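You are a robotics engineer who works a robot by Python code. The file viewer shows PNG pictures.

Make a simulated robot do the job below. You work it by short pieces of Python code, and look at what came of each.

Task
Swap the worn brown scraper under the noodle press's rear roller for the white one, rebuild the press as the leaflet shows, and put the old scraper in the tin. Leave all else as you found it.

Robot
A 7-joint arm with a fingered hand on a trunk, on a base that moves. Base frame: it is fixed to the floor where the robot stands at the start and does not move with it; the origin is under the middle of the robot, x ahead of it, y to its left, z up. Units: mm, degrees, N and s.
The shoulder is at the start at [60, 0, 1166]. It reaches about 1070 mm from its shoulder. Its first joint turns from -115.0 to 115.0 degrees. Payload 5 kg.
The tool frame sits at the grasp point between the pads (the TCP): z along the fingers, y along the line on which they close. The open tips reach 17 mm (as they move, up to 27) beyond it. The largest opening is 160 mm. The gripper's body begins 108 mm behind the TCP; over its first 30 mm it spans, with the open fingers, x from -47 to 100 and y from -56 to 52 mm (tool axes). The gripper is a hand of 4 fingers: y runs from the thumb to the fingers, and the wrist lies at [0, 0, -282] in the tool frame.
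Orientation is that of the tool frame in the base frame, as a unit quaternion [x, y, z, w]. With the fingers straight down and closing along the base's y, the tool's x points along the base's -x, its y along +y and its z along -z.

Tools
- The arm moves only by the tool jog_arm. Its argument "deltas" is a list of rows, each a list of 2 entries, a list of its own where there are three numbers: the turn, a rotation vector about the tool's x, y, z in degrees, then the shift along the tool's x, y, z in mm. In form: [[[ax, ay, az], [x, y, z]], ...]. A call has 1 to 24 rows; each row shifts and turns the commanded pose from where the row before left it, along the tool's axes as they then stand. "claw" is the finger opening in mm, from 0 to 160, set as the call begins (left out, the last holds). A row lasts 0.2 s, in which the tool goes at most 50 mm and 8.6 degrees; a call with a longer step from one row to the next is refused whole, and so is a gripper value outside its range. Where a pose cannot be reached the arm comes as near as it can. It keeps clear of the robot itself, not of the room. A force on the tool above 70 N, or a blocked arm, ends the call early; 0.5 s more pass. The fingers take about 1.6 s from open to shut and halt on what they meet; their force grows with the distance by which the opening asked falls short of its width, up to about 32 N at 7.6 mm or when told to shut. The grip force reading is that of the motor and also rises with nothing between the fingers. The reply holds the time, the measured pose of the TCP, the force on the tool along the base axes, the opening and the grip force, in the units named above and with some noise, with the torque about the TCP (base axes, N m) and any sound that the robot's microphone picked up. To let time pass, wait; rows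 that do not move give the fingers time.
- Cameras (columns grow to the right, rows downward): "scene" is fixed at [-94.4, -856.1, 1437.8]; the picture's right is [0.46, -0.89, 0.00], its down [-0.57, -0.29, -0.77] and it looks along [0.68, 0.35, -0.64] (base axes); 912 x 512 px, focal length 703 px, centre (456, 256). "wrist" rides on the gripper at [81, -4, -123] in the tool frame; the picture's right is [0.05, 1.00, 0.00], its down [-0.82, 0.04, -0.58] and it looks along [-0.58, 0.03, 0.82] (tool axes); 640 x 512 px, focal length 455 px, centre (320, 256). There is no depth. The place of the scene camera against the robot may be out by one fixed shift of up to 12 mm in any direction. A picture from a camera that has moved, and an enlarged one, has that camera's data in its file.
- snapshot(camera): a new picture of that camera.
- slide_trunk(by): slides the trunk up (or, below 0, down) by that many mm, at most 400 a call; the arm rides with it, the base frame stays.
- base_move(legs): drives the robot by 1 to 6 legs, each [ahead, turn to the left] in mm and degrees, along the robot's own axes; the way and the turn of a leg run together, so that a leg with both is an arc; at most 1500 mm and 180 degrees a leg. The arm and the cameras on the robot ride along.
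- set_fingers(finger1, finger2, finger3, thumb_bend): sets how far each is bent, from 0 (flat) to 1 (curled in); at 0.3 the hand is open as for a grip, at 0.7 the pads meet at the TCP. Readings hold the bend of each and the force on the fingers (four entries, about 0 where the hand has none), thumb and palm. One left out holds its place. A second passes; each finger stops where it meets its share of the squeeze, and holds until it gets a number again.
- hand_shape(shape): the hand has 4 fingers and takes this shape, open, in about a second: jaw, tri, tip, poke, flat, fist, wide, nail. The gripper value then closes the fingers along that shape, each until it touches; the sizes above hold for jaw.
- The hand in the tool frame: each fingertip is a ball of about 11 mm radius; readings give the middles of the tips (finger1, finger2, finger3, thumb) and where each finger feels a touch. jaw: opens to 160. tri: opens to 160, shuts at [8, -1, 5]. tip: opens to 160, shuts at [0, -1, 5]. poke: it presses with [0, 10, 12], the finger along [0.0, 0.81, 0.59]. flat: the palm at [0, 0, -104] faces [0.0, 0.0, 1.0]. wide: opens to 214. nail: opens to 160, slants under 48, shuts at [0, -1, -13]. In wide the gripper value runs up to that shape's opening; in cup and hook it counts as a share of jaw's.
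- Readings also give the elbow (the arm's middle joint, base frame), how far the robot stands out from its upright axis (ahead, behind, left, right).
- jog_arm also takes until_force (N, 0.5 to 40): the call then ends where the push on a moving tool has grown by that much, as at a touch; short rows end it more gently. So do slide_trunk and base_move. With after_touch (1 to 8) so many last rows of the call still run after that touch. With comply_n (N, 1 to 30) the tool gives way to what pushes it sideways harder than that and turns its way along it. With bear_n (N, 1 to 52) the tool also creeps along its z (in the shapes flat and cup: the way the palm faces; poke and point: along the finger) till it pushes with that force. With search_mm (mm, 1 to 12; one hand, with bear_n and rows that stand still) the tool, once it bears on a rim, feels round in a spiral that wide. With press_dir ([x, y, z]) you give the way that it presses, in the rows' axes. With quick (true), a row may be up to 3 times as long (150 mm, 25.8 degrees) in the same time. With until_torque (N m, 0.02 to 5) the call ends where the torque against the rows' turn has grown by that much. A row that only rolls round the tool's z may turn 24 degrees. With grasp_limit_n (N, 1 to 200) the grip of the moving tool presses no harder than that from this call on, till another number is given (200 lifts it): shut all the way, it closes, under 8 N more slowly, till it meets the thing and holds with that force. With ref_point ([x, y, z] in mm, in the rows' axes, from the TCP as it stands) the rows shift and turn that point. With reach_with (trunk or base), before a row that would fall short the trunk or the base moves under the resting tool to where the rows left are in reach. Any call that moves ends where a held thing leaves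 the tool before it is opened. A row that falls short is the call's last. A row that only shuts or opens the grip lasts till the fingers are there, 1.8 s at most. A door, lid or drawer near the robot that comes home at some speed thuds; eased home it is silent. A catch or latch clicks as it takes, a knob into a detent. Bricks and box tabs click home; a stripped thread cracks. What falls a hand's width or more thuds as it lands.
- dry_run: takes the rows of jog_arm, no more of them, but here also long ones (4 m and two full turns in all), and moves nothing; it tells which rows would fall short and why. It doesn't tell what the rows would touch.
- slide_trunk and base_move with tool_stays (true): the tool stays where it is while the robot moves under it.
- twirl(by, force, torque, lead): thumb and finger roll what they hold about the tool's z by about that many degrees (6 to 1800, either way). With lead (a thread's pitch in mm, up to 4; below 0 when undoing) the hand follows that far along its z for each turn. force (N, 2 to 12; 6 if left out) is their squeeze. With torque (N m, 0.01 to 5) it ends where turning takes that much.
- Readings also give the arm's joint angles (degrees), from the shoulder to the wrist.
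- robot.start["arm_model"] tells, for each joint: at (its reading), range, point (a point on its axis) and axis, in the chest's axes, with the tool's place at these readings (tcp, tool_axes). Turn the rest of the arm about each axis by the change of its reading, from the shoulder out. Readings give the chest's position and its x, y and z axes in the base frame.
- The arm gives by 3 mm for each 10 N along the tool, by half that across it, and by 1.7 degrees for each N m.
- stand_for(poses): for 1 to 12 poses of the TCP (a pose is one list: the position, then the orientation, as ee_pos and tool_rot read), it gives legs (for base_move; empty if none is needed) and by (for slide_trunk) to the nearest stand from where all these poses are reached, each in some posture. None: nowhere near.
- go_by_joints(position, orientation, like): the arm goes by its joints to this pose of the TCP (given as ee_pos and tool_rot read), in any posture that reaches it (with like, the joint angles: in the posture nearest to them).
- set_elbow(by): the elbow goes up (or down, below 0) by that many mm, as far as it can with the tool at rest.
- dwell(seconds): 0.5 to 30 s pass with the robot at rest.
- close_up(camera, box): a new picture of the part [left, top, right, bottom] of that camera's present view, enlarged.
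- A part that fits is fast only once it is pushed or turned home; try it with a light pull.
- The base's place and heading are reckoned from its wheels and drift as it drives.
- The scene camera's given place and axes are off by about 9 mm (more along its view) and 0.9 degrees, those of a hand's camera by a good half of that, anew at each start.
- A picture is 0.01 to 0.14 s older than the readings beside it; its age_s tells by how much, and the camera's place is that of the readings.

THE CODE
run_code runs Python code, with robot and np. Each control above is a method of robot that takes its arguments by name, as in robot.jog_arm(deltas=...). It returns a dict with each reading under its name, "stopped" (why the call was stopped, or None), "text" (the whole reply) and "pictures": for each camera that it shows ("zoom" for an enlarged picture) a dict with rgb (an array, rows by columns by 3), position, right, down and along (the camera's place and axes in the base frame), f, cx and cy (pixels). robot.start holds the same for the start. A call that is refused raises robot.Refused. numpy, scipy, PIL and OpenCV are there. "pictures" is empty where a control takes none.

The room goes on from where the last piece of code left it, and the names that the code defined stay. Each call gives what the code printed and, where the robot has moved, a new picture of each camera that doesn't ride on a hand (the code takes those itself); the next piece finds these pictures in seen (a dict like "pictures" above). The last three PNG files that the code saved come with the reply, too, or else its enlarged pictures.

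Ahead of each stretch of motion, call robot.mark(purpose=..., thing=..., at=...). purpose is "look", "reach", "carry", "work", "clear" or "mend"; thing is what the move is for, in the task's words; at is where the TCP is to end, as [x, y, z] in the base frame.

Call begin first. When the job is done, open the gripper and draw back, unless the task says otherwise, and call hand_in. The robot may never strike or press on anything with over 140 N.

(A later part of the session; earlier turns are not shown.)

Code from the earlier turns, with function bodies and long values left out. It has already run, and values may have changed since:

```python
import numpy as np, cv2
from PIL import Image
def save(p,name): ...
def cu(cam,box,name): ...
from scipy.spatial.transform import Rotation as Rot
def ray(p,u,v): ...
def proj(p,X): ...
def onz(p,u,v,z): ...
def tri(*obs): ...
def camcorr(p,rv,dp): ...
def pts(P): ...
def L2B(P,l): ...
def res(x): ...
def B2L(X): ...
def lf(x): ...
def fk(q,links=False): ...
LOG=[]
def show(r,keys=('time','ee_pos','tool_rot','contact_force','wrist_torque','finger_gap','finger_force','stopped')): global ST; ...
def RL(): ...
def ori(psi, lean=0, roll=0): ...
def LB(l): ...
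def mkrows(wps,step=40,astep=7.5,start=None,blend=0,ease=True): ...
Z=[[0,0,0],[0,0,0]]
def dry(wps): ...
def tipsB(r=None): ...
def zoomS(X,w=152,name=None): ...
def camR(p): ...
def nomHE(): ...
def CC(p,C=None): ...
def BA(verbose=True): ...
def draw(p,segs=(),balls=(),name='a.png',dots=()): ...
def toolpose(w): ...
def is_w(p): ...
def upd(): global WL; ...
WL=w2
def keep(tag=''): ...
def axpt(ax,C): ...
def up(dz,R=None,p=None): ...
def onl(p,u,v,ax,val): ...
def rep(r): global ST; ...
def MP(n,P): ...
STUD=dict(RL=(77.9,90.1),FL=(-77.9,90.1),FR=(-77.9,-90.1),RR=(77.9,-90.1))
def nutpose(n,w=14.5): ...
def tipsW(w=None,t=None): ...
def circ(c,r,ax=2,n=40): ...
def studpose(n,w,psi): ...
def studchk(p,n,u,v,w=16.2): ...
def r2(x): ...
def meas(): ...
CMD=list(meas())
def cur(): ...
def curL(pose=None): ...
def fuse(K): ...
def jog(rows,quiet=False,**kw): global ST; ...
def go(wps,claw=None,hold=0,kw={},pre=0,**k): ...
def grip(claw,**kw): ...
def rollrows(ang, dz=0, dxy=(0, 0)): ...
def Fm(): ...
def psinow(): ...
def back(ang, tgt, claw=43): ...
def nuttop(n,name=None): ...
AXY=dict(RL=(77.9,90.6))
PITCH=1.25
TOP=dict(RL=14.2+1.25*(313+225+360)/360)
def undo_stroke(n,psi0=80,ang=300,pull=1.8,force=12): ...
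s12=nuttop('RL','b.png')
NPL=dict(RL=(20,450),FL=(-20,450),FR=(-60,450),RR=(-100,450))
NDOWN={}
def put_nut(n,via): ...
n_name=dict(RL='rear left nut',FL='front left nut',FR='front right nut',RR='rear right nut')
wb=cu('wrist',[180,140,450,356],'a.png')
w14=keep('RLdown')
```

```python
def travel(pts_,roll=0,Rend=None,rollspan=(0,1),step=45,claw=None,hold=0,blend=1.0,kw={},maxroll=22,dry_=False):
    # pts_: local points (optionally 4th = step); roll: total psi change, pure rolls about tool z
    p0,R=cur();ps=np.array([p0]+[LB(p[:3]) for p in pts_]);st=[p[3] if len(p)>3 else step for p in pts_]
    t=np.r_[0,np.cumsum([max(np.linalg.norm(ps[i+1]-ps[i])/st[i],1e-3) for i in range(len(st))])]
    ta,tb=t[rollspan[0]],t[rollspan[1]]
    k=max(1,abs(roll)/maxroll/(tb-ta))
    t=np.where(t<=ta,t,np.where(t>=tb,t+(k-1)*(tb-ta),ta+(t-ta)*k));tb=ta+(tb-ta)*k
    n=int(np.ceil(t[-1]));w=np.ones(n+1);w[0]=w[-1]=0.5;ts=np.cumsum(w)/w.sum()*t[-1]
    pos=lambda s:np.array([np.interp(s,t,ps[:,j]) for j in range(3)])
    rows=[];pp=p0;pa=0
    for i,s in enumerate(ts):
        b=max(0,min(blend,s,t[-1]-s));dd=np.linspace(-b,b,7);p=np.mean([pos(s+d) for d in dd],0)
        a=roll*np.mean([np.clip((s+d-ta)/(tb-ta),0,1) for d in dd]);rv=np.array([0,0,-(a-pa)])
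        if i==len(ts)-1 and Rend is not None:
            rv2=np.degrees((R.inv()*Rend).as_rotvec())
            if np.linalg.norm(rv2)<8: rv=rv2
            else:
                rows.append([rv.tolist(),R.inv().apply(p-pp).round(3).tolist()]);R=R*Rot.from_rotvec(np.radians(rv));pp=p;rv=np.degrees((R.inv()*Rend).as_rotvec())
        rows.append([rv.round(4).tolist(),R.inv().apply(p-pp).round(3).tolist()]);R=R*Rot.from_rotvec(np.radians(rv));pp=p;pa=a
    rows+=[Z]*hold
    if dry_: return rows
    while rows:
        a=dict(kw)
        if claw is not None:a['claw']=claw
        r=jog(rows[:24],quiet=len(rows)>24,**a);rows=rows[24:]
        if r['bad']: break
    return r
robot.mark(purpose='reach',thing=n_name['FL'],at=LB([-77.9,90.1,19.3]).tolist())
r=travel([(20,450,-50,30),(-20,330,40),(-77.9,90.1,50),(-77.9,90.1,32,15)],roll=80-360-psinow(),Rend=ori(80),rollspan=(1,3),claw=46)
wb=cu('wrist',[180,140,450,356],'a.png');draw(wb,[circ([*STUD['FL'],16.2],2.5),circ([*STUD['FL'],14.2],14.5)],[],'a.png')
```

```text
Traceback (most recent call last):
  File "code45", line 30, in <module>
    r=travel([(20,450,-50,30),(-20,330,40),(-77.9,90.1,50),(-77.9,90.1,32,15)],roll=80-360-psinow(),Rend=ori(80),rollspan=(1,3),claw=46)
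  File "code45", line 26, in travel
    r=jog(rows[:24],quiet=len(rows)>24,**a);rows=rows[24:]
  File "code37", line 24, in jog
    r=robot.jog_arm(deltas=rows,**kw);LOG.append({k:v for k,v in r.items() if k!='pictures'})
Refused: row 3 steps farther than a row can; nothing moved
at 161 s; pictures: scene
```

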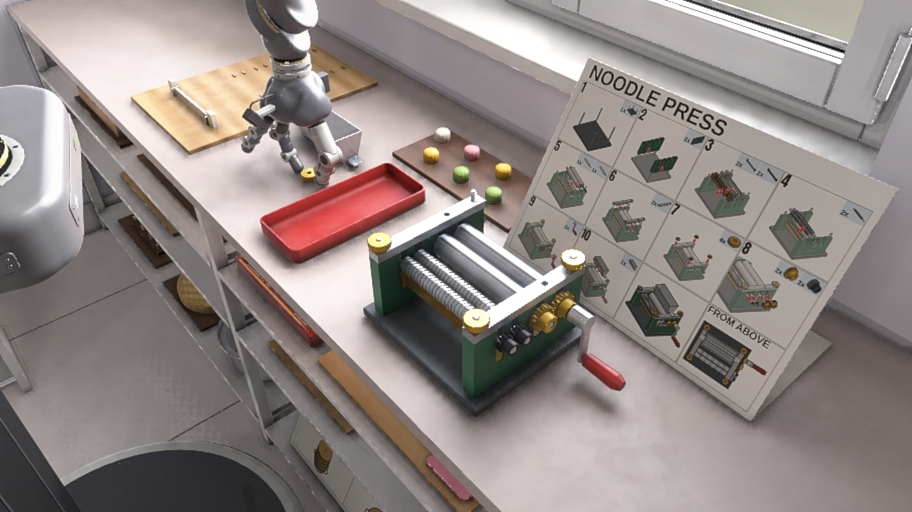

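```python
r=travel([(20,450,-45,25),(-20,330,45),(-77.9,90.1,55),(-77.9,90.1,34,15)],roll=80-360-psinow(),Rend=ori(80),rollspan=(1,3),claw=46,maxroll=20,kw=dict(quick=True))
wb=cu('wrist',[180,140,450,356],'a.png');draw(wb,[circ([*STUD['FL'],16.2],2.5),circ([*STUD['FL'],14.2],14.5)],[],'a.png')
```

```text
t 165.9 [-82.   89.9  34.4] psi 79.8 lean -0.0 roll 0.0 F [ 0.2 -0.1 -1. ] T [-0.01 -0.01 -0.02] gap 45.8 gf 0.1 ff [0.0, 0.1, 0.0, 0.0, 0.1, 0.0] q [-35, 30, -46, 129, 29, 41, 122] []
at 166 s; pictures: scene, a.png
```

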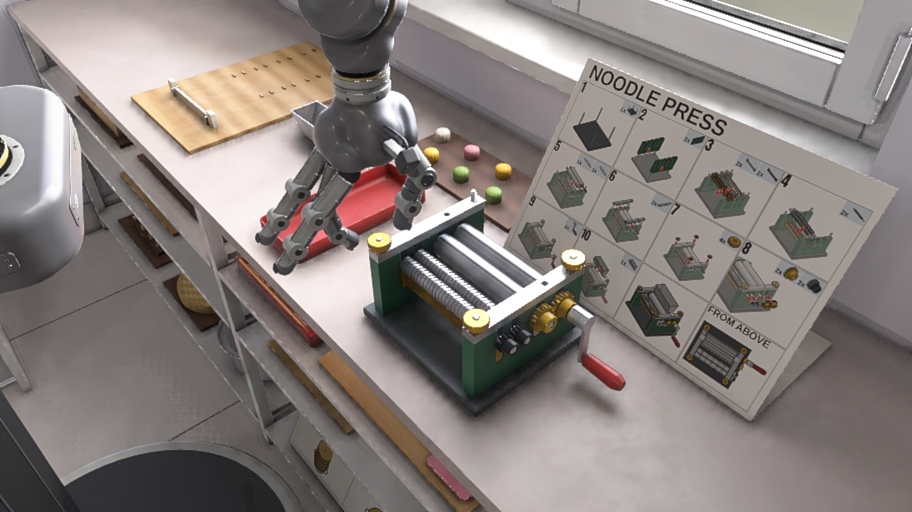

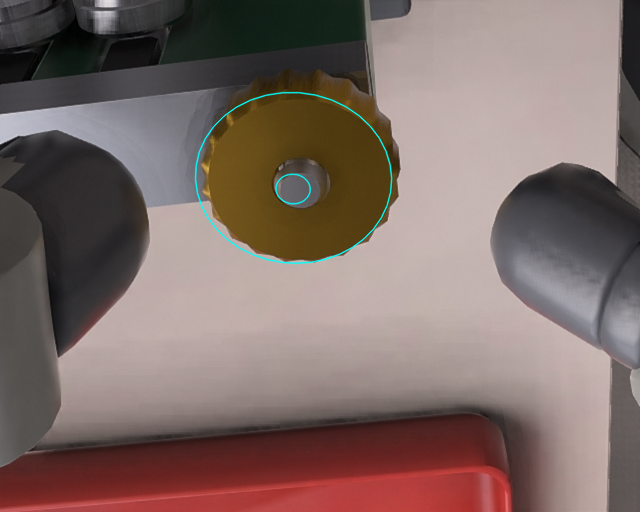

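```python
l=studchk(wb,'FL',302,188);AXY['FL']=(l[0],l[1]);TOP['FL']=14.2
fuse(1)
go([(LB([*AXY['FL'],19.2]),ori(80))],step=6,hold=1)
robot.mark(purpose='work',thing=n_name['FL'],at=LB([*AXY['FL'],20]).tolist())
sN=nuttop('FL')
grip(0,grasp_limit_n=22)
r=jog(rollrows(300,dz=1.0)+[Z,Z]);TOP['FL']+=1.04
cu('wrist',[180,140,450,356],'a.png');save(sN,'b.png');sN2=nuttop('FL','c.png')
```

```text
stud seen [-79.28  90.16  16.2 ] tcp [-82.   89.9  34.4]
t 166.9 [-76.7  89.9  19.1] psi 79.9 lean -0.1 roll 0.1 F [ 1.1  0.  -0.3] T [-0.   -0.02  0.04] gap 45.8 gf 0.1 ff [0.1, 0.0, 0.0, 0.0, 0.0, 0.0] q [-33, 33, -44, 128, 32, 39, 120] []
t 168.6 [-77.3  90.8  18.6] psi 79.8 lean -0.1 roll 0.0 Fm [-0.6 -0.1  0.1] T [ 0.01  0.04 -0.03] gap 22.9 gf 22.2 ff [0.0, 19.6, 0.0, 0.0, 18.0, 0.0] q [-33, 33, -44, 129, 32, 39, 120] ['touch: [-, [1.5, 15.3, 5.7], -, [-1.6, -14.1, 4.9]]']
t 171.9 [-77.4  90.5  20.5] psi 20.1 lean -0.4 roll -0.1 Fm [-1.4  0.5 -0.3] T [-0.05  0.02 -0.03] gap 22.9 gf 22.2 ff [0.0, 19.7, 0.0, 0.0, 18.7, 0.0] q [32, 28, 30, 129, -37, 34, -116] ['touch: [-, [1.2, 14.7, 6.0], -, [-1.1, -14.5, 6.0]]']
at 172 s; pictures: scene, a.png, b.png, c.png
```

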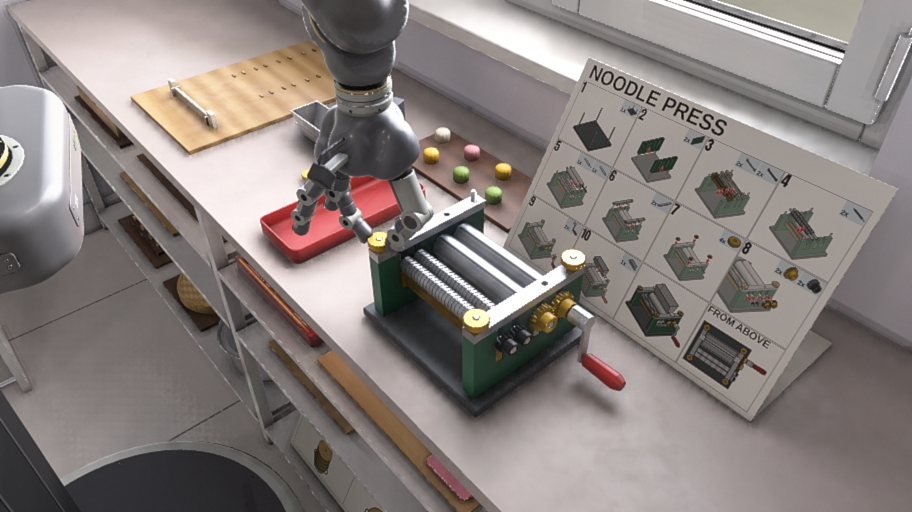

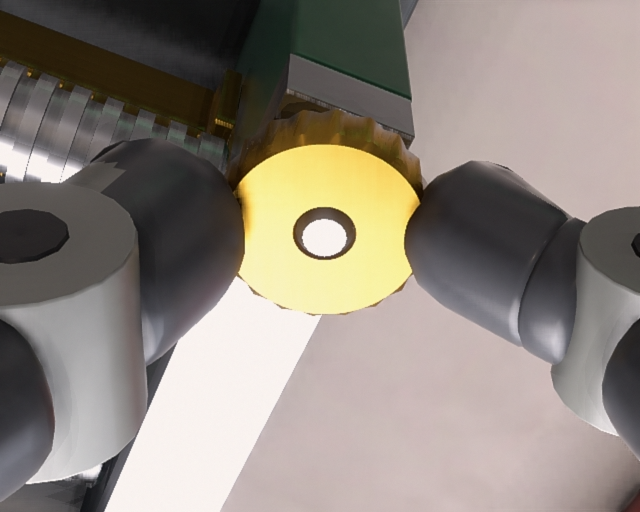

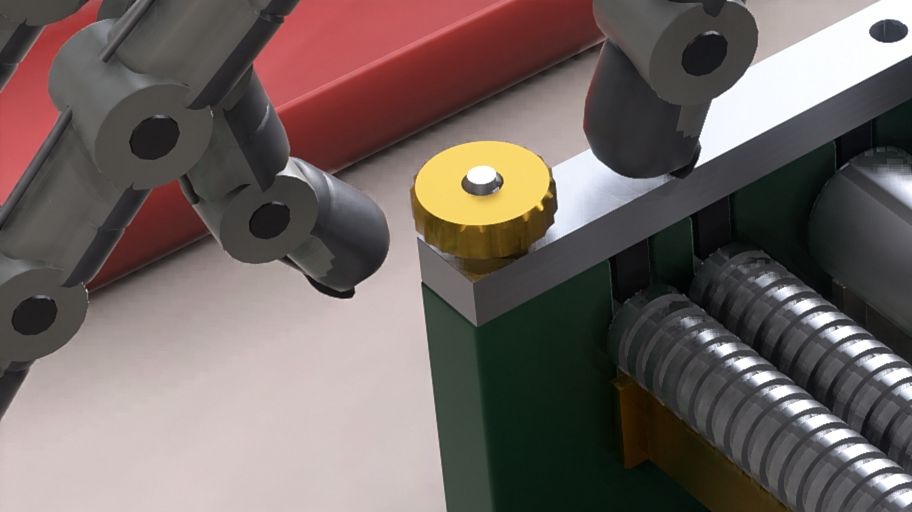

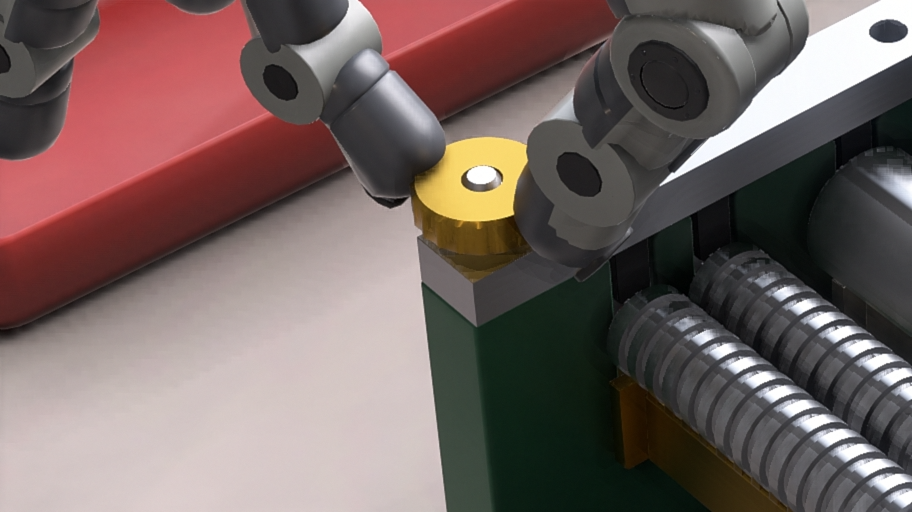

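```python
AXY['FL']=(-78.0,90.3);fuse(0.6)
def undo_stroke(n,psi0=80,ang=300,pull=0,force=12):
    b=(psinow()-psi0)%360
    back(-b,[*AXY[n],max(19.2,TOP[n]+2.0)])
    grip(0,grasp_limit_n=force,quiet=True);w_=curL()[0]
    dz=PITCH*ang/360;r=jog(rollrows(ang,dz=dz+pull)+[Z,Z],quiet=True);TOP[n]+=dz
    print(n,'top %.1f'%TOP[n],'start',w_,'end',curL()[0],'F',Fm().round(1),'gap',r['finger_gap'],[l for l in r['text'].split('\n') if 'sound' in l or 'hear' in l])
    return r
ims=[]
for k in range(3):
    r=undo_stroke('FL',pull=2.0 if k==2 else 0.3)
    ims.append(np.asarray(nuttop('FL')['rgb'])[90:330,380:600])
    if r['bad']: break
Image.fromarray(np.hstack([np.asarray(sN['rgb'])[90:330,380:600]]+ims).astype(np.uint8)).save('b.png');cu('wrist',[180,140,450,356],'a.png')
```

```text
FL top 16.3 start [-77.9  89.3  20. ] end [-77.3  91.2  21.4] F [-0.7  0.7 -0.7] gap 26.8 []
FL top 17.3 start [-78.2  90.8  19.6] end [-78.2  90.6  21.8] F [-0.3 -0.4 -0.4] gap 23.2 []
FL top 18.4 start [-77.4  90.2  17. ] end [-78.5  90.8  19.6] F [-1.8  1.4 -1.3] gap 24.3 []
at 201 s; pictures: scene, b.png, a.png
```

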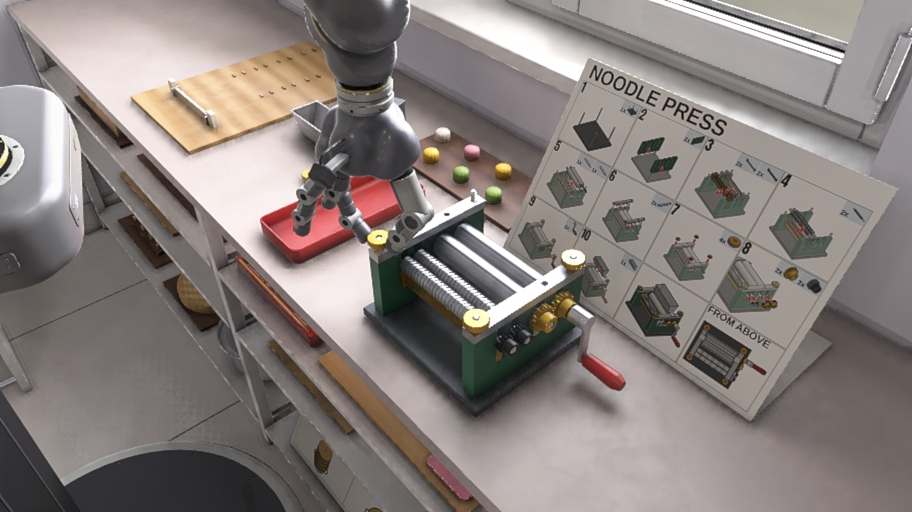

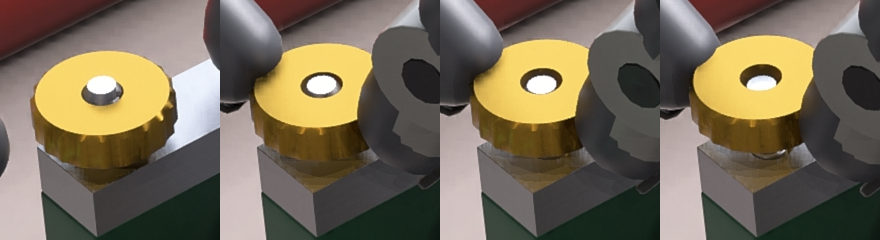

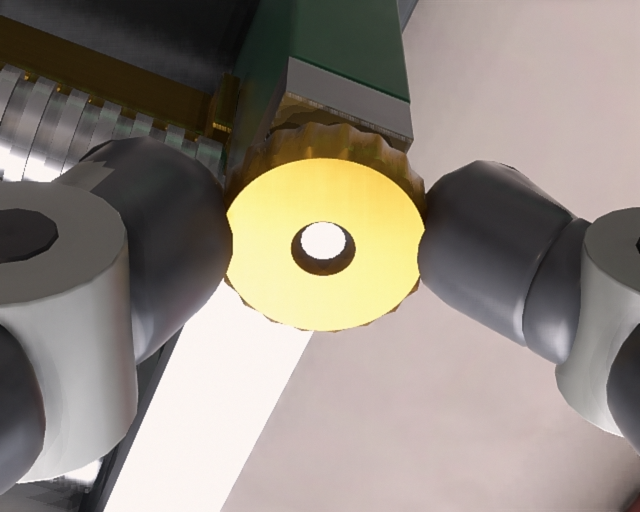

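```python
def jog(rows,quiet=False,**kw):
    r=robot.jog_arm(deltas=rows,**kw);LOG.append({k:v for k,v in r.items() if k!='pictures'})
    for a,t in rows:
        CMD[0]=CMD[0]+CMD[1].apply(t);CMD[1]=CMD[1]*Rot.from_rotvec(np.radians(a))
    global ST
    if quiet and not r['stopped']: ST=r;upd()
    else: rep(r)
    bad=r['stopped'] or 'short' in r['text'] or 'bear_n' in kw or 'comply_n' in kw
    still=rows[-1]==Z
    if bad: fuse(1)
    elif still and np.linalg.norm(r.get('mean force',r['contact_force']))<2.5: fuse(0.3)
    r['bad']=bool(r['stopped'] or 'short' in r['text'])
    return r
print('cmd',curL(cur()),'meas',curL())
r=undo_stroke('FL',pull=0.8)
robot.mark(purpose='carry',thing=n_name['FL'],at=LB([*NPL['FL'],-107]).tolist())
r=go([up(17)],step=4,hold=1,kw=dict(until_force=5))
cu('wrist',[180,140,450,356],'a.png');zoomS(LB([-78,90,25]),152,'b.png');print('cmd',curL(cur()))
```

```text
cmd (array([-77.9,  90.4,  20.9]), 'psi 20.0 lean -0.1 roll 0.0') meas (array([-78.5,  90.8,  19.6]), 'psi 20.1 lean 0.0 roll 0.0')
FL top 19.4 start [-78.4  90.   20.1] end [-77.8  90.8  21.3] F [-0.9  2.7 -0.4] gap 24.4 []
t 212.7 [-77.3  90.8  38.7] psi 20.0 lean -0.3 roll -0.1 F [ 0.7  0.4 -1. ] T [ 0.01 -0.01 -0.02] gap 24.1 gf 5.8 ff [0.0, 4.9, 0.0, 0.1, 4.8, 0.0] q [34, 25, 31, 129, -34, 36, -120] ['touch: [-, [-1.3, 14.5, 6.6], -, [1.6, -15.1, 3.5]]']
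cmd (array([-77.9,  90.4,  39. ]), 'psi 20.0 lean -0.2 roll 0.0')
at 213 s; pictures: scene, a.png, b.png
```

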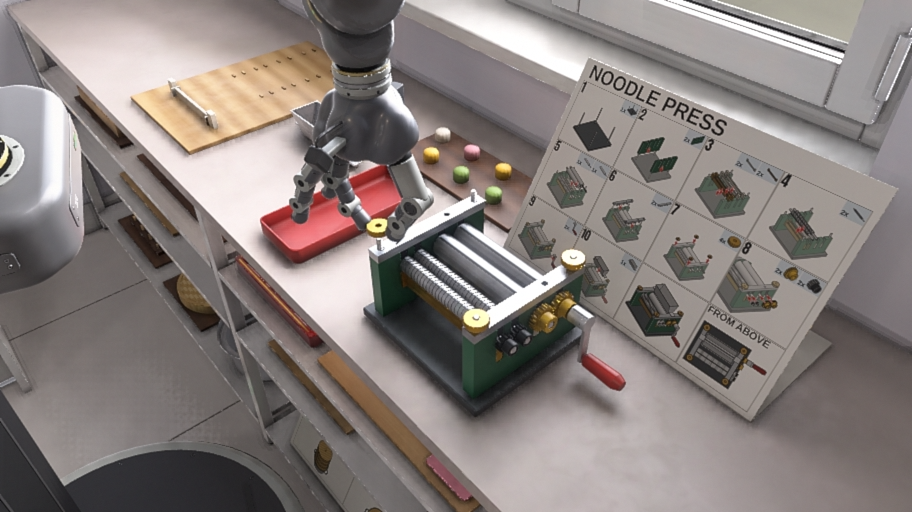

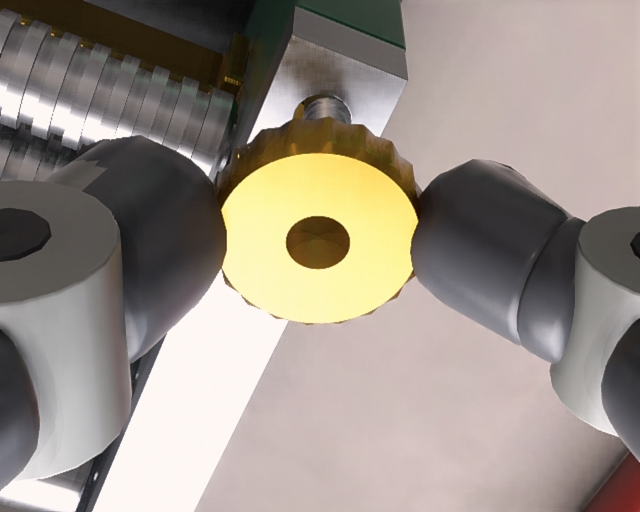

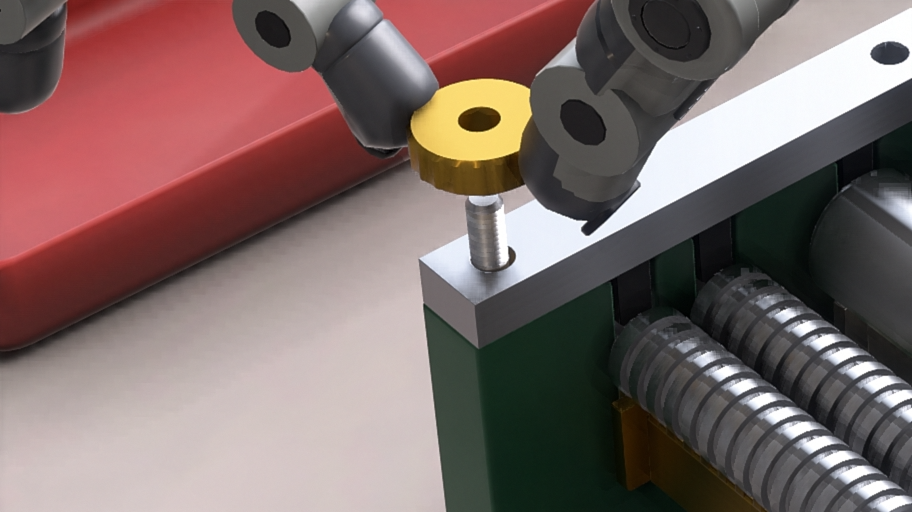

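```python
def put_nut(n,via):
    u,v=NPL[n]
    robot.mark(purpose='carry',thing=n_name[n],at=LB([u,v,-107]).tolist())
    go(via+[(LB([u,v,-55]),ori(10)),(LB([u,v,-100]),ori(10),22)],step=45,blend=1.0)
    go([(LB([u,v,-111]),ori(10))],step=2,ease=False,kw=dict(until_force=2))
    NDOWN[n]=meas()
    robot.mark(purpose='clear',thing=n_name[n],at=LB([u,v,-45]).tolist())
    grip(42);NPIC[n]=cu('wrist',[180,140,450,356],'c.png')
NPIC={'RL':wb}
NPIC['RL']=w14
def to_nut(n,frm):
    u,v=NPL[frm];su,sv=STUD[n]
    robot.mark(purpose='reach',thing=n_name[n],at=LB([su,sv,19.3]).tolist())
    travel([(u,v,-45,25),(u*0.7+su*0.3,310,50),(su,sv,58),(su,sv,34,15)],roll=80-360-psinow(),Rend=ori(80),rollspan=(1,3),claw=46,maxroll=20,kw=dict(quick=True),hold=3)
    wb=cu('wrist',[180,140,450,356],'a.png');draw(wb,[circ([su,sv,16.2],2.5),circ([su,sv,14.2],14.5)],[],'a.png');return wb
put_nut('FL',[(LB([-72,150,48]),ori(18)),(LB([-40,330,10]),ori(12))])
wb=to_nut('FR','FL');print('cmd',curL(cur()))
```

```text
t 215.6 [ -19.4  450.1 -100. ] psi 10.2 lean 0.1 roll -0.0 F [0.3 0.3 0.4] T [-0.01 -0.03  0.  ] gap 25.2 gf 5.8 ff [0.0, 6.1, 0.0, 0.0, 6.2, 0.1] q [-26, 49, 19, 113, -43, 28, -52] ['touch: [-, [-0.9, 14.2, 5.9], -, [2.0, -14.9, 3.8]]']
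t 217.1 [ -18.2  450.6 -105.3] psi 9.8 lean 0.1 roll -0.0 F [0.3 0.5 1. ] T [ 0.03  0.   -0.04] gap 25.0 gf 7.6 ff [0.0, 7.2, 0.0, 0.0, 6.2, 0.0] q [-26, 49, 18, 113, -43, 27, -52] ['touch: [-, [-0.2, 15.2, 7.7], -, [1.3, -14.8, 3.5]]', "stopped in row 5: the force on the tool changed by as much as was asked; the commanded pose now lies on the row's line, as far along as the tool got"]
t 218.6 [ -18.3  450.8 -105. ] psi 9.8 lean 0.2 roll 0.0 Fm [ 0.2 -0.2  0.8] T [ 0.03  0.   -0.01] gap 46.5 gf 9.8 ff [0.1, 0.6, 0.0, 0.0, 0.0, 0.1] q [-26, 49, 18, 113, -43, 27, -52] ['touch: [-, [-1.4, 33.4, 19.0], -, -]']
t 223.3 [-78.8 -89.7  35.1] psi 80.2 lean -0.3 roll 0.1 Fm [ 0.5 -0.5 -0.2] T [-0.04 -0.02 -0.02] gap 44.7 gf 0.1 ff [0.0, 0.0, 0.1, 0.0, 0.1, 0.1] q [-8, 39, -41, 111, 24, 50, 105] []
cmd (array([-78.2, -90. ,  34.3]), 'psi 80.0 lean -0.1 roll 0.0')
at 223 s; pictures: scene, c.png, a.png
```

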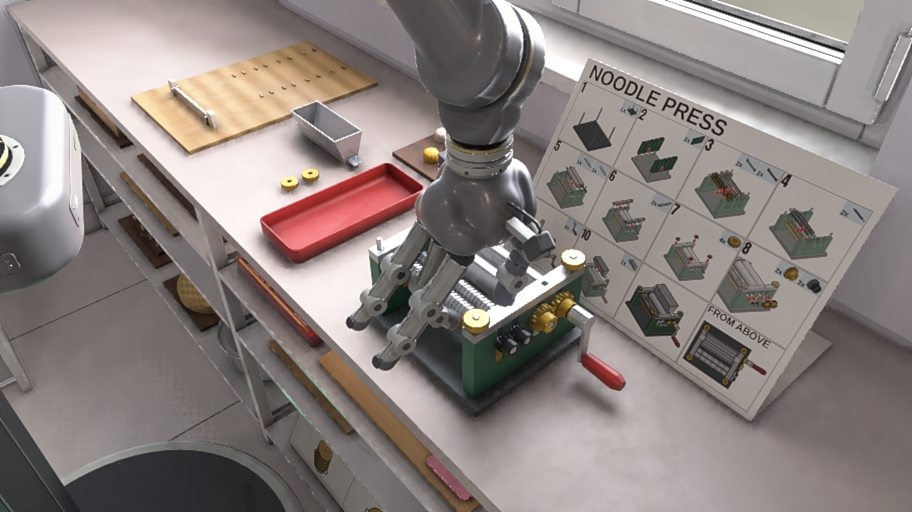

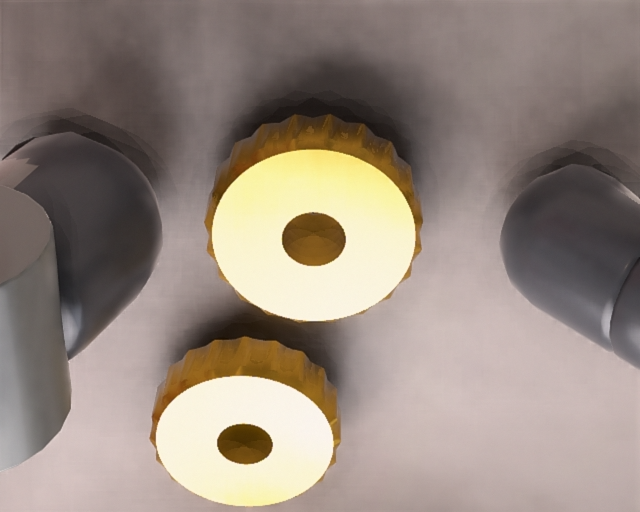

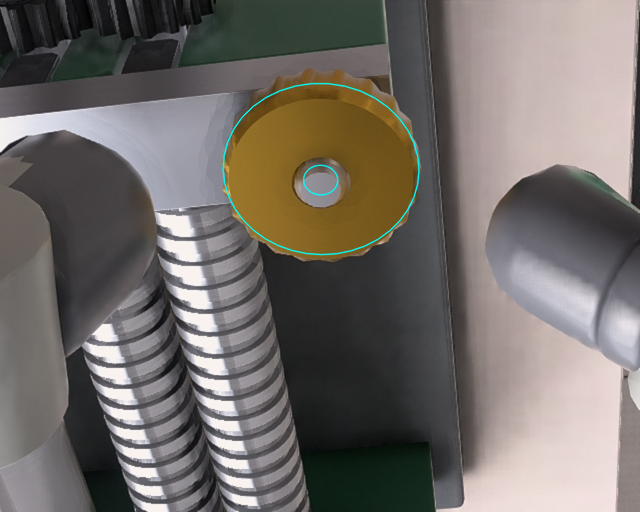

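```python
def undo_nut(n):
    TOP[n]=14.2
    go([(LB([*AXY[n],19.4]),ori(80))],step=6,hold=1)
    robot.mark(purpose='work',thing=n_name[n],at=LB([*AXY[n],22]).tolist())
    ims=[np.asarray(nuttop(n)['rgb'])[70:330,380:560]]
    grip(0,grasp_limit_n=22,quiet=True)
    r=jog(rollrows(300,dz=1.0)+[Z,Z]);TOP[n]+=1.04
    ims.append(np.asarray(nuttop(n)['rgb'])[70:330,380:560])
    for k in range(4):
        if r['bad'] or np.linalg.norm(Fm())>12: break
        r=undo_stroke(n,pull=0.8 if k==3 else 0.3,force=14)
        ims.append(np.asarray(nuttop(n)['rgb'])[70:330,380:560])
    Image.fromarray(np.hstack(ims).astype(np.uint8)).save('c.png')
    if r['bad'] or np.linalg.norm(Fm())>12: return
    robot.mark(purpose='carry',thing=n_name[n],at=LB([*NPL[n],-107]).tolist())
    r=go([up(17)],step=4,hold=1,kw=dict(until_force=5))
    cu('wrist',[180,140,450,356],'a.png');zoomS(LB([*STUD[n],25]),152,'b.png')
studchk(wb,'FR',321,188)
AXY['FR']=(-77.9,-89.4)
undo_nut('FR')
```

```text
stud seen [-77.84 -88.69  16.2 ] tcp [-78.8 -89.7  35.1]
t 224.3 [-78.9 -92.1  20.2] psi 80.1 lean -0.3 roll 0.1 F [ 0.  -0.3 -0.1] T [ 0.02 -0.04 -0.01] gap 44.7 gf 0.1 ff [0.0, 0.1, 0.1, 0.0, 0.1, 0.0] q [-7, 41, -39, 111, 26, 49, 104] []
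t 229.3 [-78.2 -90.5  21.9] psi 20.1 lean 0.1 roll 0.1 Fm [-2.3  0.9  3.5] T [ 0.01  0.01 -0.02] gap 24.8 gf 5.9 ff [0.0, 6.0, 0.0, 0.0, 4.7, 0.0] q [50, 38, 31, 111, -42, 46, -140] ['touch: [-, [1.5, 14.4, 9.5], -, [-1.0, -13.1, 9.3]]']
FR top 16.3 start [-77.6 -90.3  18.1] end [-78.2 -89.4  19.5] F [-2.8  0.4 -1.2] gap 26.0 []
FR top 17.3 start [-78.8 -89.4  18.6] end [-78.2 -88.2  19.1] F [0.7 0.1 0.4] gap 24.0 []
FR top 18.4 start [-78.2 -90.2  19.7] end [-77.8 -90.4  21.4] F [-0.5  1.9  0. ] gap 23.5 []
FR top 19.4 start [-78.1 -90.5  19.7] end [-78.  -90.6  22.4] F [ 0.3  0.7 -0. ] gap 24.8 []
t 270.1 [-77.1 -89.2  39.1] psi 20.1 lean -0.1 roll -0.2 F [ 0.  -0.1 -0.2] T [0.01 0.01 0.03] gap 24.8 gf 13.9 ff [0.0, 11.9, 0.1, 0.0, 12.0, 0.0] q [51, 36, 32, 111, -41, 47, -141] ['touch: [-, [-0.6, 15.9, 6.2], -, [1.7, -13.8, 4.2]]']
at 270 s; pictures: scene, c.png, a.png, b.png
```

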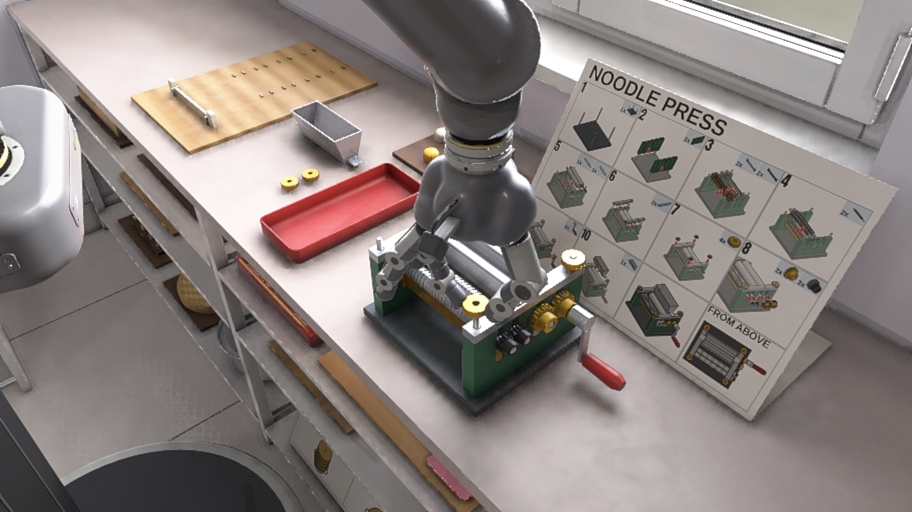

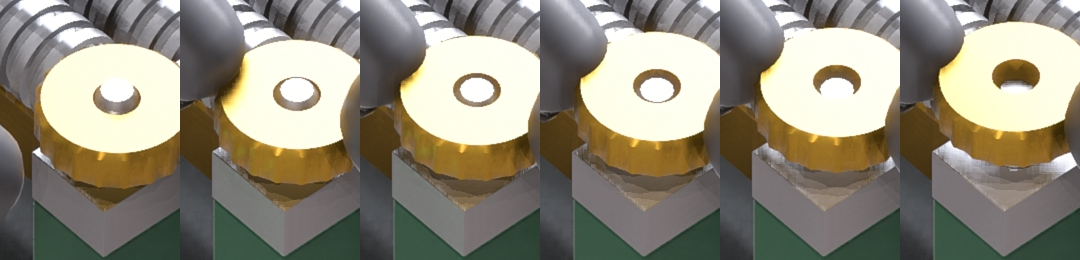

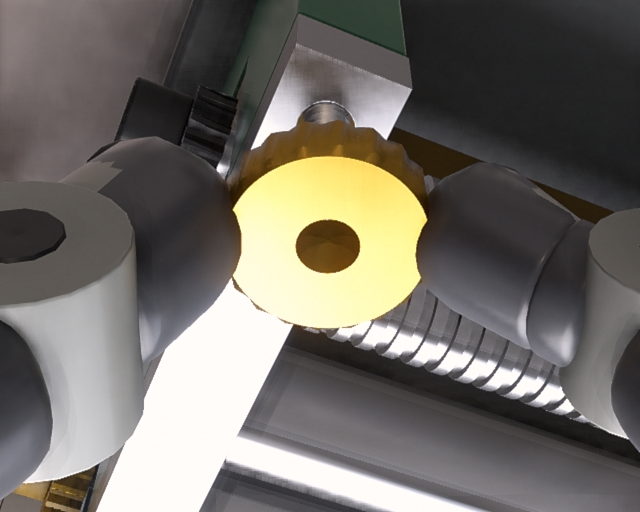

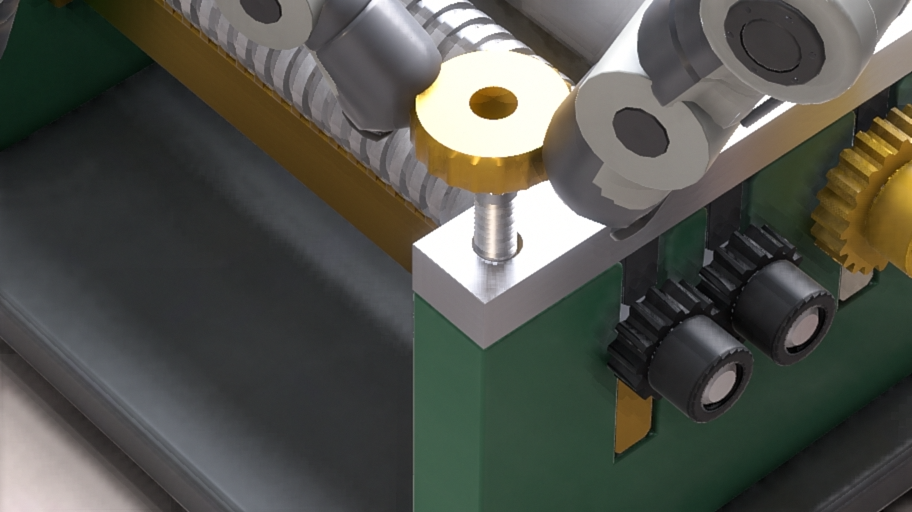

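```python
put_nut('FR',[(LB([-76,-40,52]),ori(19)),(LB([-72,150,52]),ori(16)),(LB([-62,330,10]),ori(12))])
wb=to_nut('RR','FR');print('cmd',curL(cur()))
```

```text
t 273.8 [ -60.7  449.  -100.8] psi 9.9 lean 0.1 roll 0.3 F [ 0.9 -0.3 -0.9] T [ 0.01 -0.01  0.02] gap 24.8 gf 14.0 ff [0.0, 11.2, 0.1, 0.1, 11.2, 0.0] q [-26, 46, 20, 120, -49, 24, -41] ['touch: [-, [-1.2, 14.7, 6.1], -, [2.2, -13.6, 4.5]]']
t 275.2 [ -60.6  448.6 -105.1] psi 9.9 lean 0.1 roll 0.2 F [ 0.3 -0.7  0.9] T [-0.05  0.02  0.03] gap 24.8 gf 14.5 ff [0.0, 11.4, 0.0, 0.2, 12.8, 0.0] q [-27, 47, 19, 120, -50, 23, -41] ['touch: [-, [-0.6, 15.7, 6.3], -, [1.6, -14.1, 5.2]]', "stopped in row 5: the force on the tool changed by as much as was asked; the commanded pose now lies on the row's line, as far along as the tool got"]
t 276.7 [ -60.6  448.6 -105.3] psi 9.9 lean 0.1 roll 0.2 Fm [-0.2  0.4  0.4] T [-0.02  0.01  0.01] gap 40.0 gf 0.1 ff [0.1, 0.4, 0.1, 0.1, 0.0, 0.1] q [-27, 47, 19, 120, -50, 23, -41] ['touch: [-, [-1.0, 16.2, 5.6], -, -]']
t 281.5 [ 77.  -88.3  34.5] psi 80.2 lean -0.1 roll -0.2 Fm [0.  0.2 0. ] T [ 0.02 -0.01  0.  ] gap 45.7 gf 0.1 ff [0.0, 0.0, 0.1, 0.0, 0.0, 0.0] q [-8, 52, -36, 85, 16, 64, 118] []
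cmd (array([ 77.6, -89.6,  34.1]), 'psi 80.1 lean -0.0 roll -0.1')
at 282 s; pictures: scene, c.png, a.png
```

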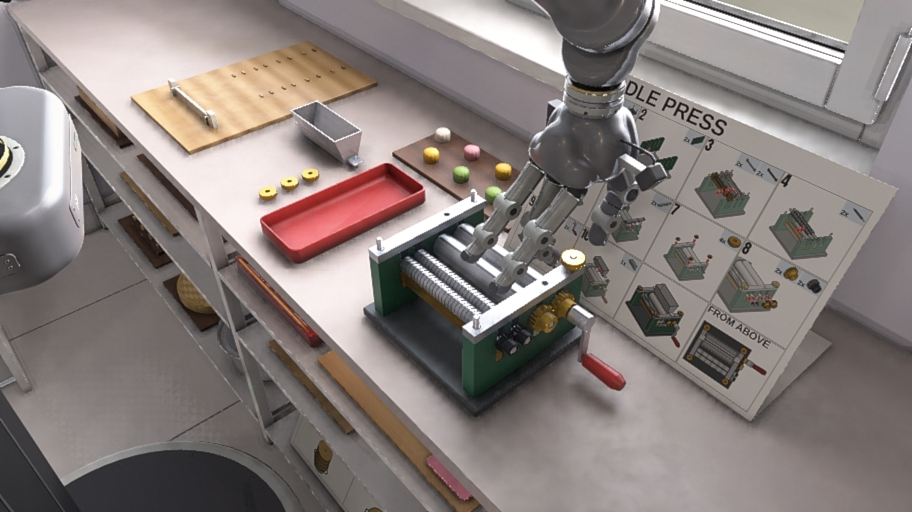

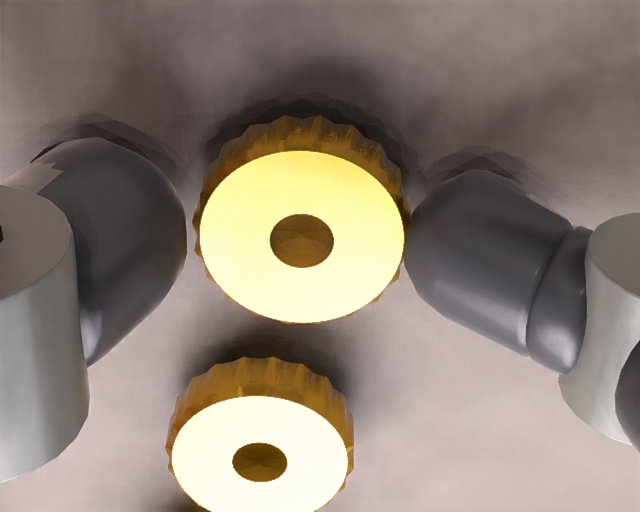

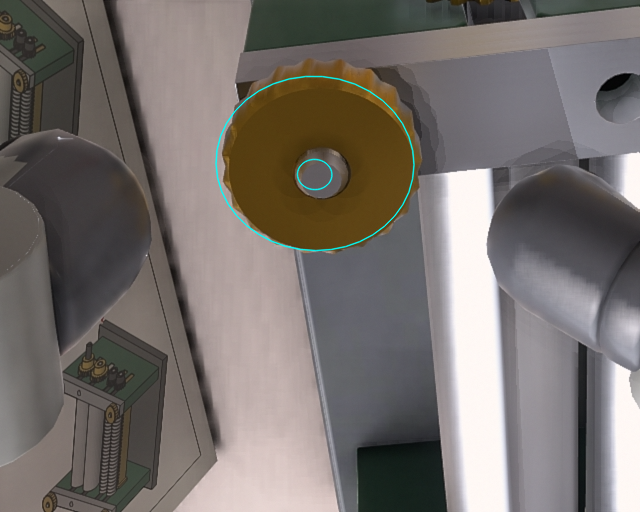

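```python
AXY['RR']=(77.4,-89.8)
undo_nut('RR')
```

```text
t 282.5 [ 77.8 -88.3  20.2] psi 80.1 lean -0.1 roll -0.2 F [-0.1  0.6  0. ] T [-0.02  0.    0.  ] gap 45.7 gf 0.0 ff [0.1, 0.1, 0.0, 0.1, 0.0, 0.0] q [-8, 53, -35, 85, 18, 63, 118] []
t 287.7 [ 77.5 -86.7  26.7] psi 20.6 lean -0.2 roll -0.1 Fm [-3.9  3.4  9.2] T [ 0.04  0.04 -0.05] gap 18.7 gf 22.1 ff [0.0, 18.7, 0.1, 0.0, 15.4, 0.0] q [35, 51, 31, 85, -47, 62, -140] ['touch: [-, [2.9, 12.0, 14.0], -, [-2.8, -16.3, 15.4]]']
RR top 16.3 start [ 77.8 -88.3  17.9] end [ 78.4 -88.8  18.9] F [-1.4  3.2 -0.7] gap 25.2 []
RR top 17.3 start [ 79.  -89.6  18.5] end [ 78.2 -88.4  19.9] F [-2.7  3.7 -0.4] gap 25.4 []
RR top 18.4 start [ 76.7 -90.5  17.6] end [ 77.4 -89.3  19.9] F [-2.4  3.2 -1.2] gap 24.4 []
RR top 19.4 start [ 77.7 -90.1  19.9] end [ 77.1 -90.5  22.1] F [-0.6  0.6  0. ] gap 23.7 []
t 329.0 [ 78.  -90.4  37.9] psi 19.8 lean -0.2 roll -0.1 F [-0.6 -0.3  0. ] T [ 0.01 -0.02  0.01] gap 23.7 gf 6.3 ff [0.0, 7.0, 0.0, 0.1, 6.9, 0.0] q [35, 49, 30, 84, -45, 63, -141] ['touch: [-, [-2.1, 16.7, 6.3], -, [-2.2, -13.7, 3.7]]']
at 329 s; pictures: scene, c.png, a.png, b.png
```

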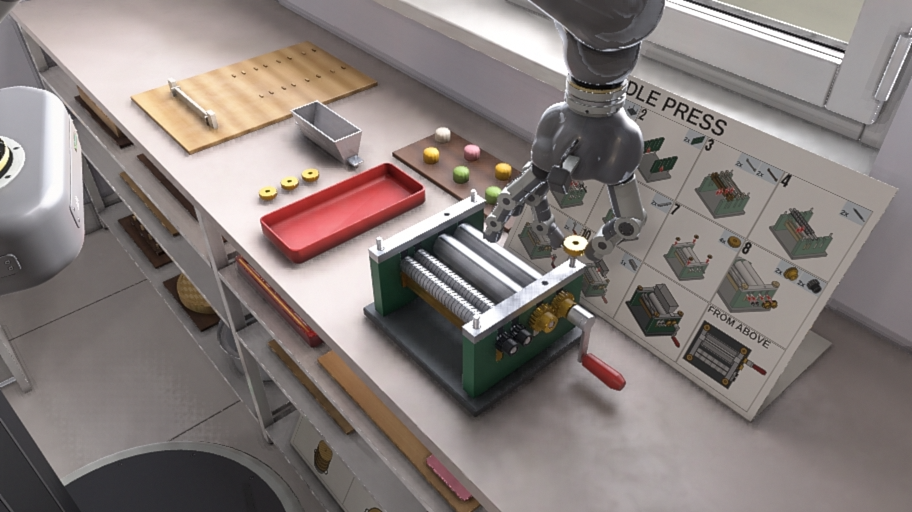

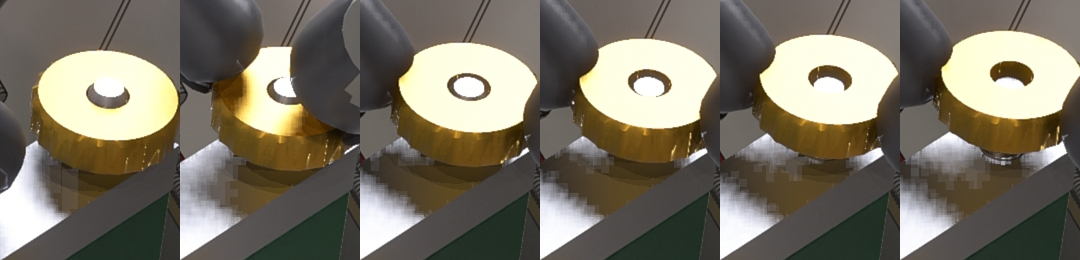

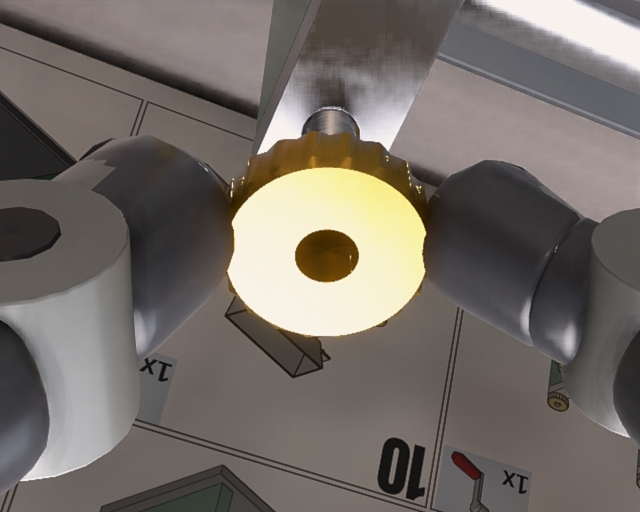

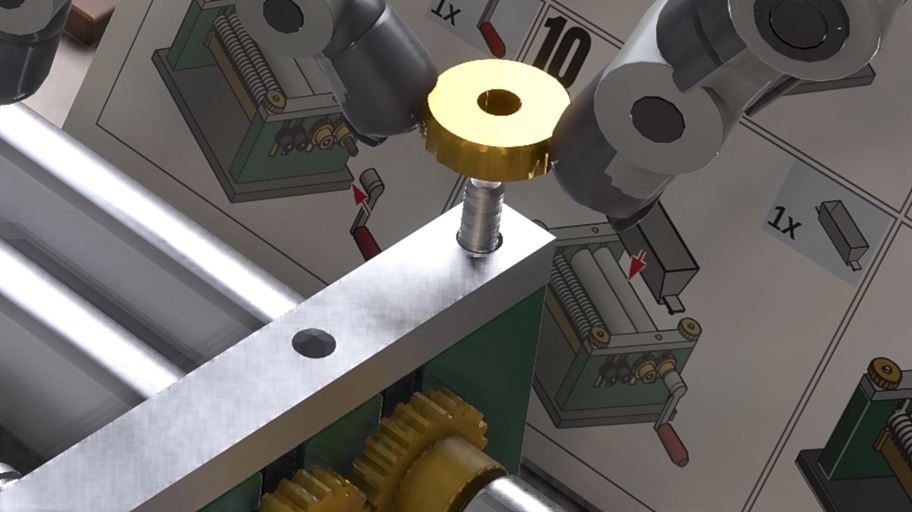

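```python
def put_nut(n,via):
    u,v=NPL[n]
    robot.mark(purpose='carry',thing=n_name[n],at=LB([u,v,-107]).tolist())
    go(via+[(LB([u,v,-55]),ori(10)),(LB([u,v,-100]),ori(10),22)],step=45,blend=1.0)
    go([(LB([u,v,-111]),ori(10))],step=2,ease=False,kw=dict(until_force=2))
    NDOWN[n]=meas()
    robot.mark(purpose='clear',thing=n_name[n],at=LB([u,v,-45]).tolist())
    go([up(1.0)],claw=46,hold=3);NPIC[n]=cu('wrist',[180,140,450,356],'c.png')
put_nut('RR',[(LB([68,-40,52]),ori(19)),(LB([0,150,52]),ori(16)),(LB([-75,330,10]),ori(12))])
robot.mark(purpose='reach',thing='left bar',at=LB([-3,89,1]).tolist())
go([(LB([-100,450,-50]),ori(10),25),(LB([-70,320,40]),ori(6)),(LB([-3,91,60]),ori(0))],step=45,blend=1.0)
r=robot.hand_shape(shape='jaw');rep(r);fuse(0.3)
w15=keep('Lbar');save(WL,'a.png');sNuts=zoomS(LB([-40,450,-110]),140,'b.png')
```

```text
t 332.9 [ -98.7  450.3 -100.6] psi 10.0 lean 0.3 roll -0.1 F [ 0.8 -0.6 -0.4] T [-0.01 -0.01  0.03] gap 23.8 gf 6.3 ff [0.1, 9.0, 0.1, 0.0, 9.2, 0.1] q [-31, 44, 17, 125, -50, 19, -35] ['touch: [-, [-2.5, 15.6, 5.8], -, [-2.0, -13.8, 4.2]]']
t 334.2 [ -98.8  450.5 -104.4] psi 10.0 lean 0.2 roll -0.1 F [-0.3 -0.   1.2] T [-0.02 -0.02  0.  ] gap 24.0 gf 7.5 ff [0.1, 7.0, 0.0, 0.0, 8.1, 0.1] q [-32, 45, 16, 125, -50, 19, -34] ['touch: [-, [-3.0, 15.9, 7.1], -, [-2.4, -16.5, 6.0]]', "stopped in row 4: the force on the tool changed by as much as was asked; the commanded pose now lies on the row's line, as far along as the tool got"]
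t 335.5 [ -98.   450.2 -104. ] psi 10.1 lean 0.2 roll -0.1 Fm [ 0.2 -0.   0. ] T [ 0.04 -0.01 -0.02] gap 45.1 gf 0.1 ff [0.0, 0.0, 0.1, 0.1, 0.0, 0.0] q [-31, 45, 17, 125, -50, 19, -34] []
t 338.7 [-3.5 89.5 60.7] psi 360.0 lean 0.0 roll 0.1 F [-0.2  0.9  0.4] T [0.   0.02 0.02] gap 45.6 gf 0.1 ff [0.0, 0.0, 0.0, 0.0, 0.1, 0.0] q [29, 30, 32, 116, -36, 47, -102] []
t 339.6 [-3.7 89.4 60.6] psi 360.0 lean -0.0 roll 0.1 F [ 0.6 -0.4  0.1] T [-0.01  0.03 -0.05] gap 159.7 gf 0.0 ff [0.0, 0.1, 0.0, 0.0, 0.1, 0.0] q [29, 30, 31, 116, -36, 47, -102] []
at 340 s; pictures: scene, c.png, a.png, b.png
```

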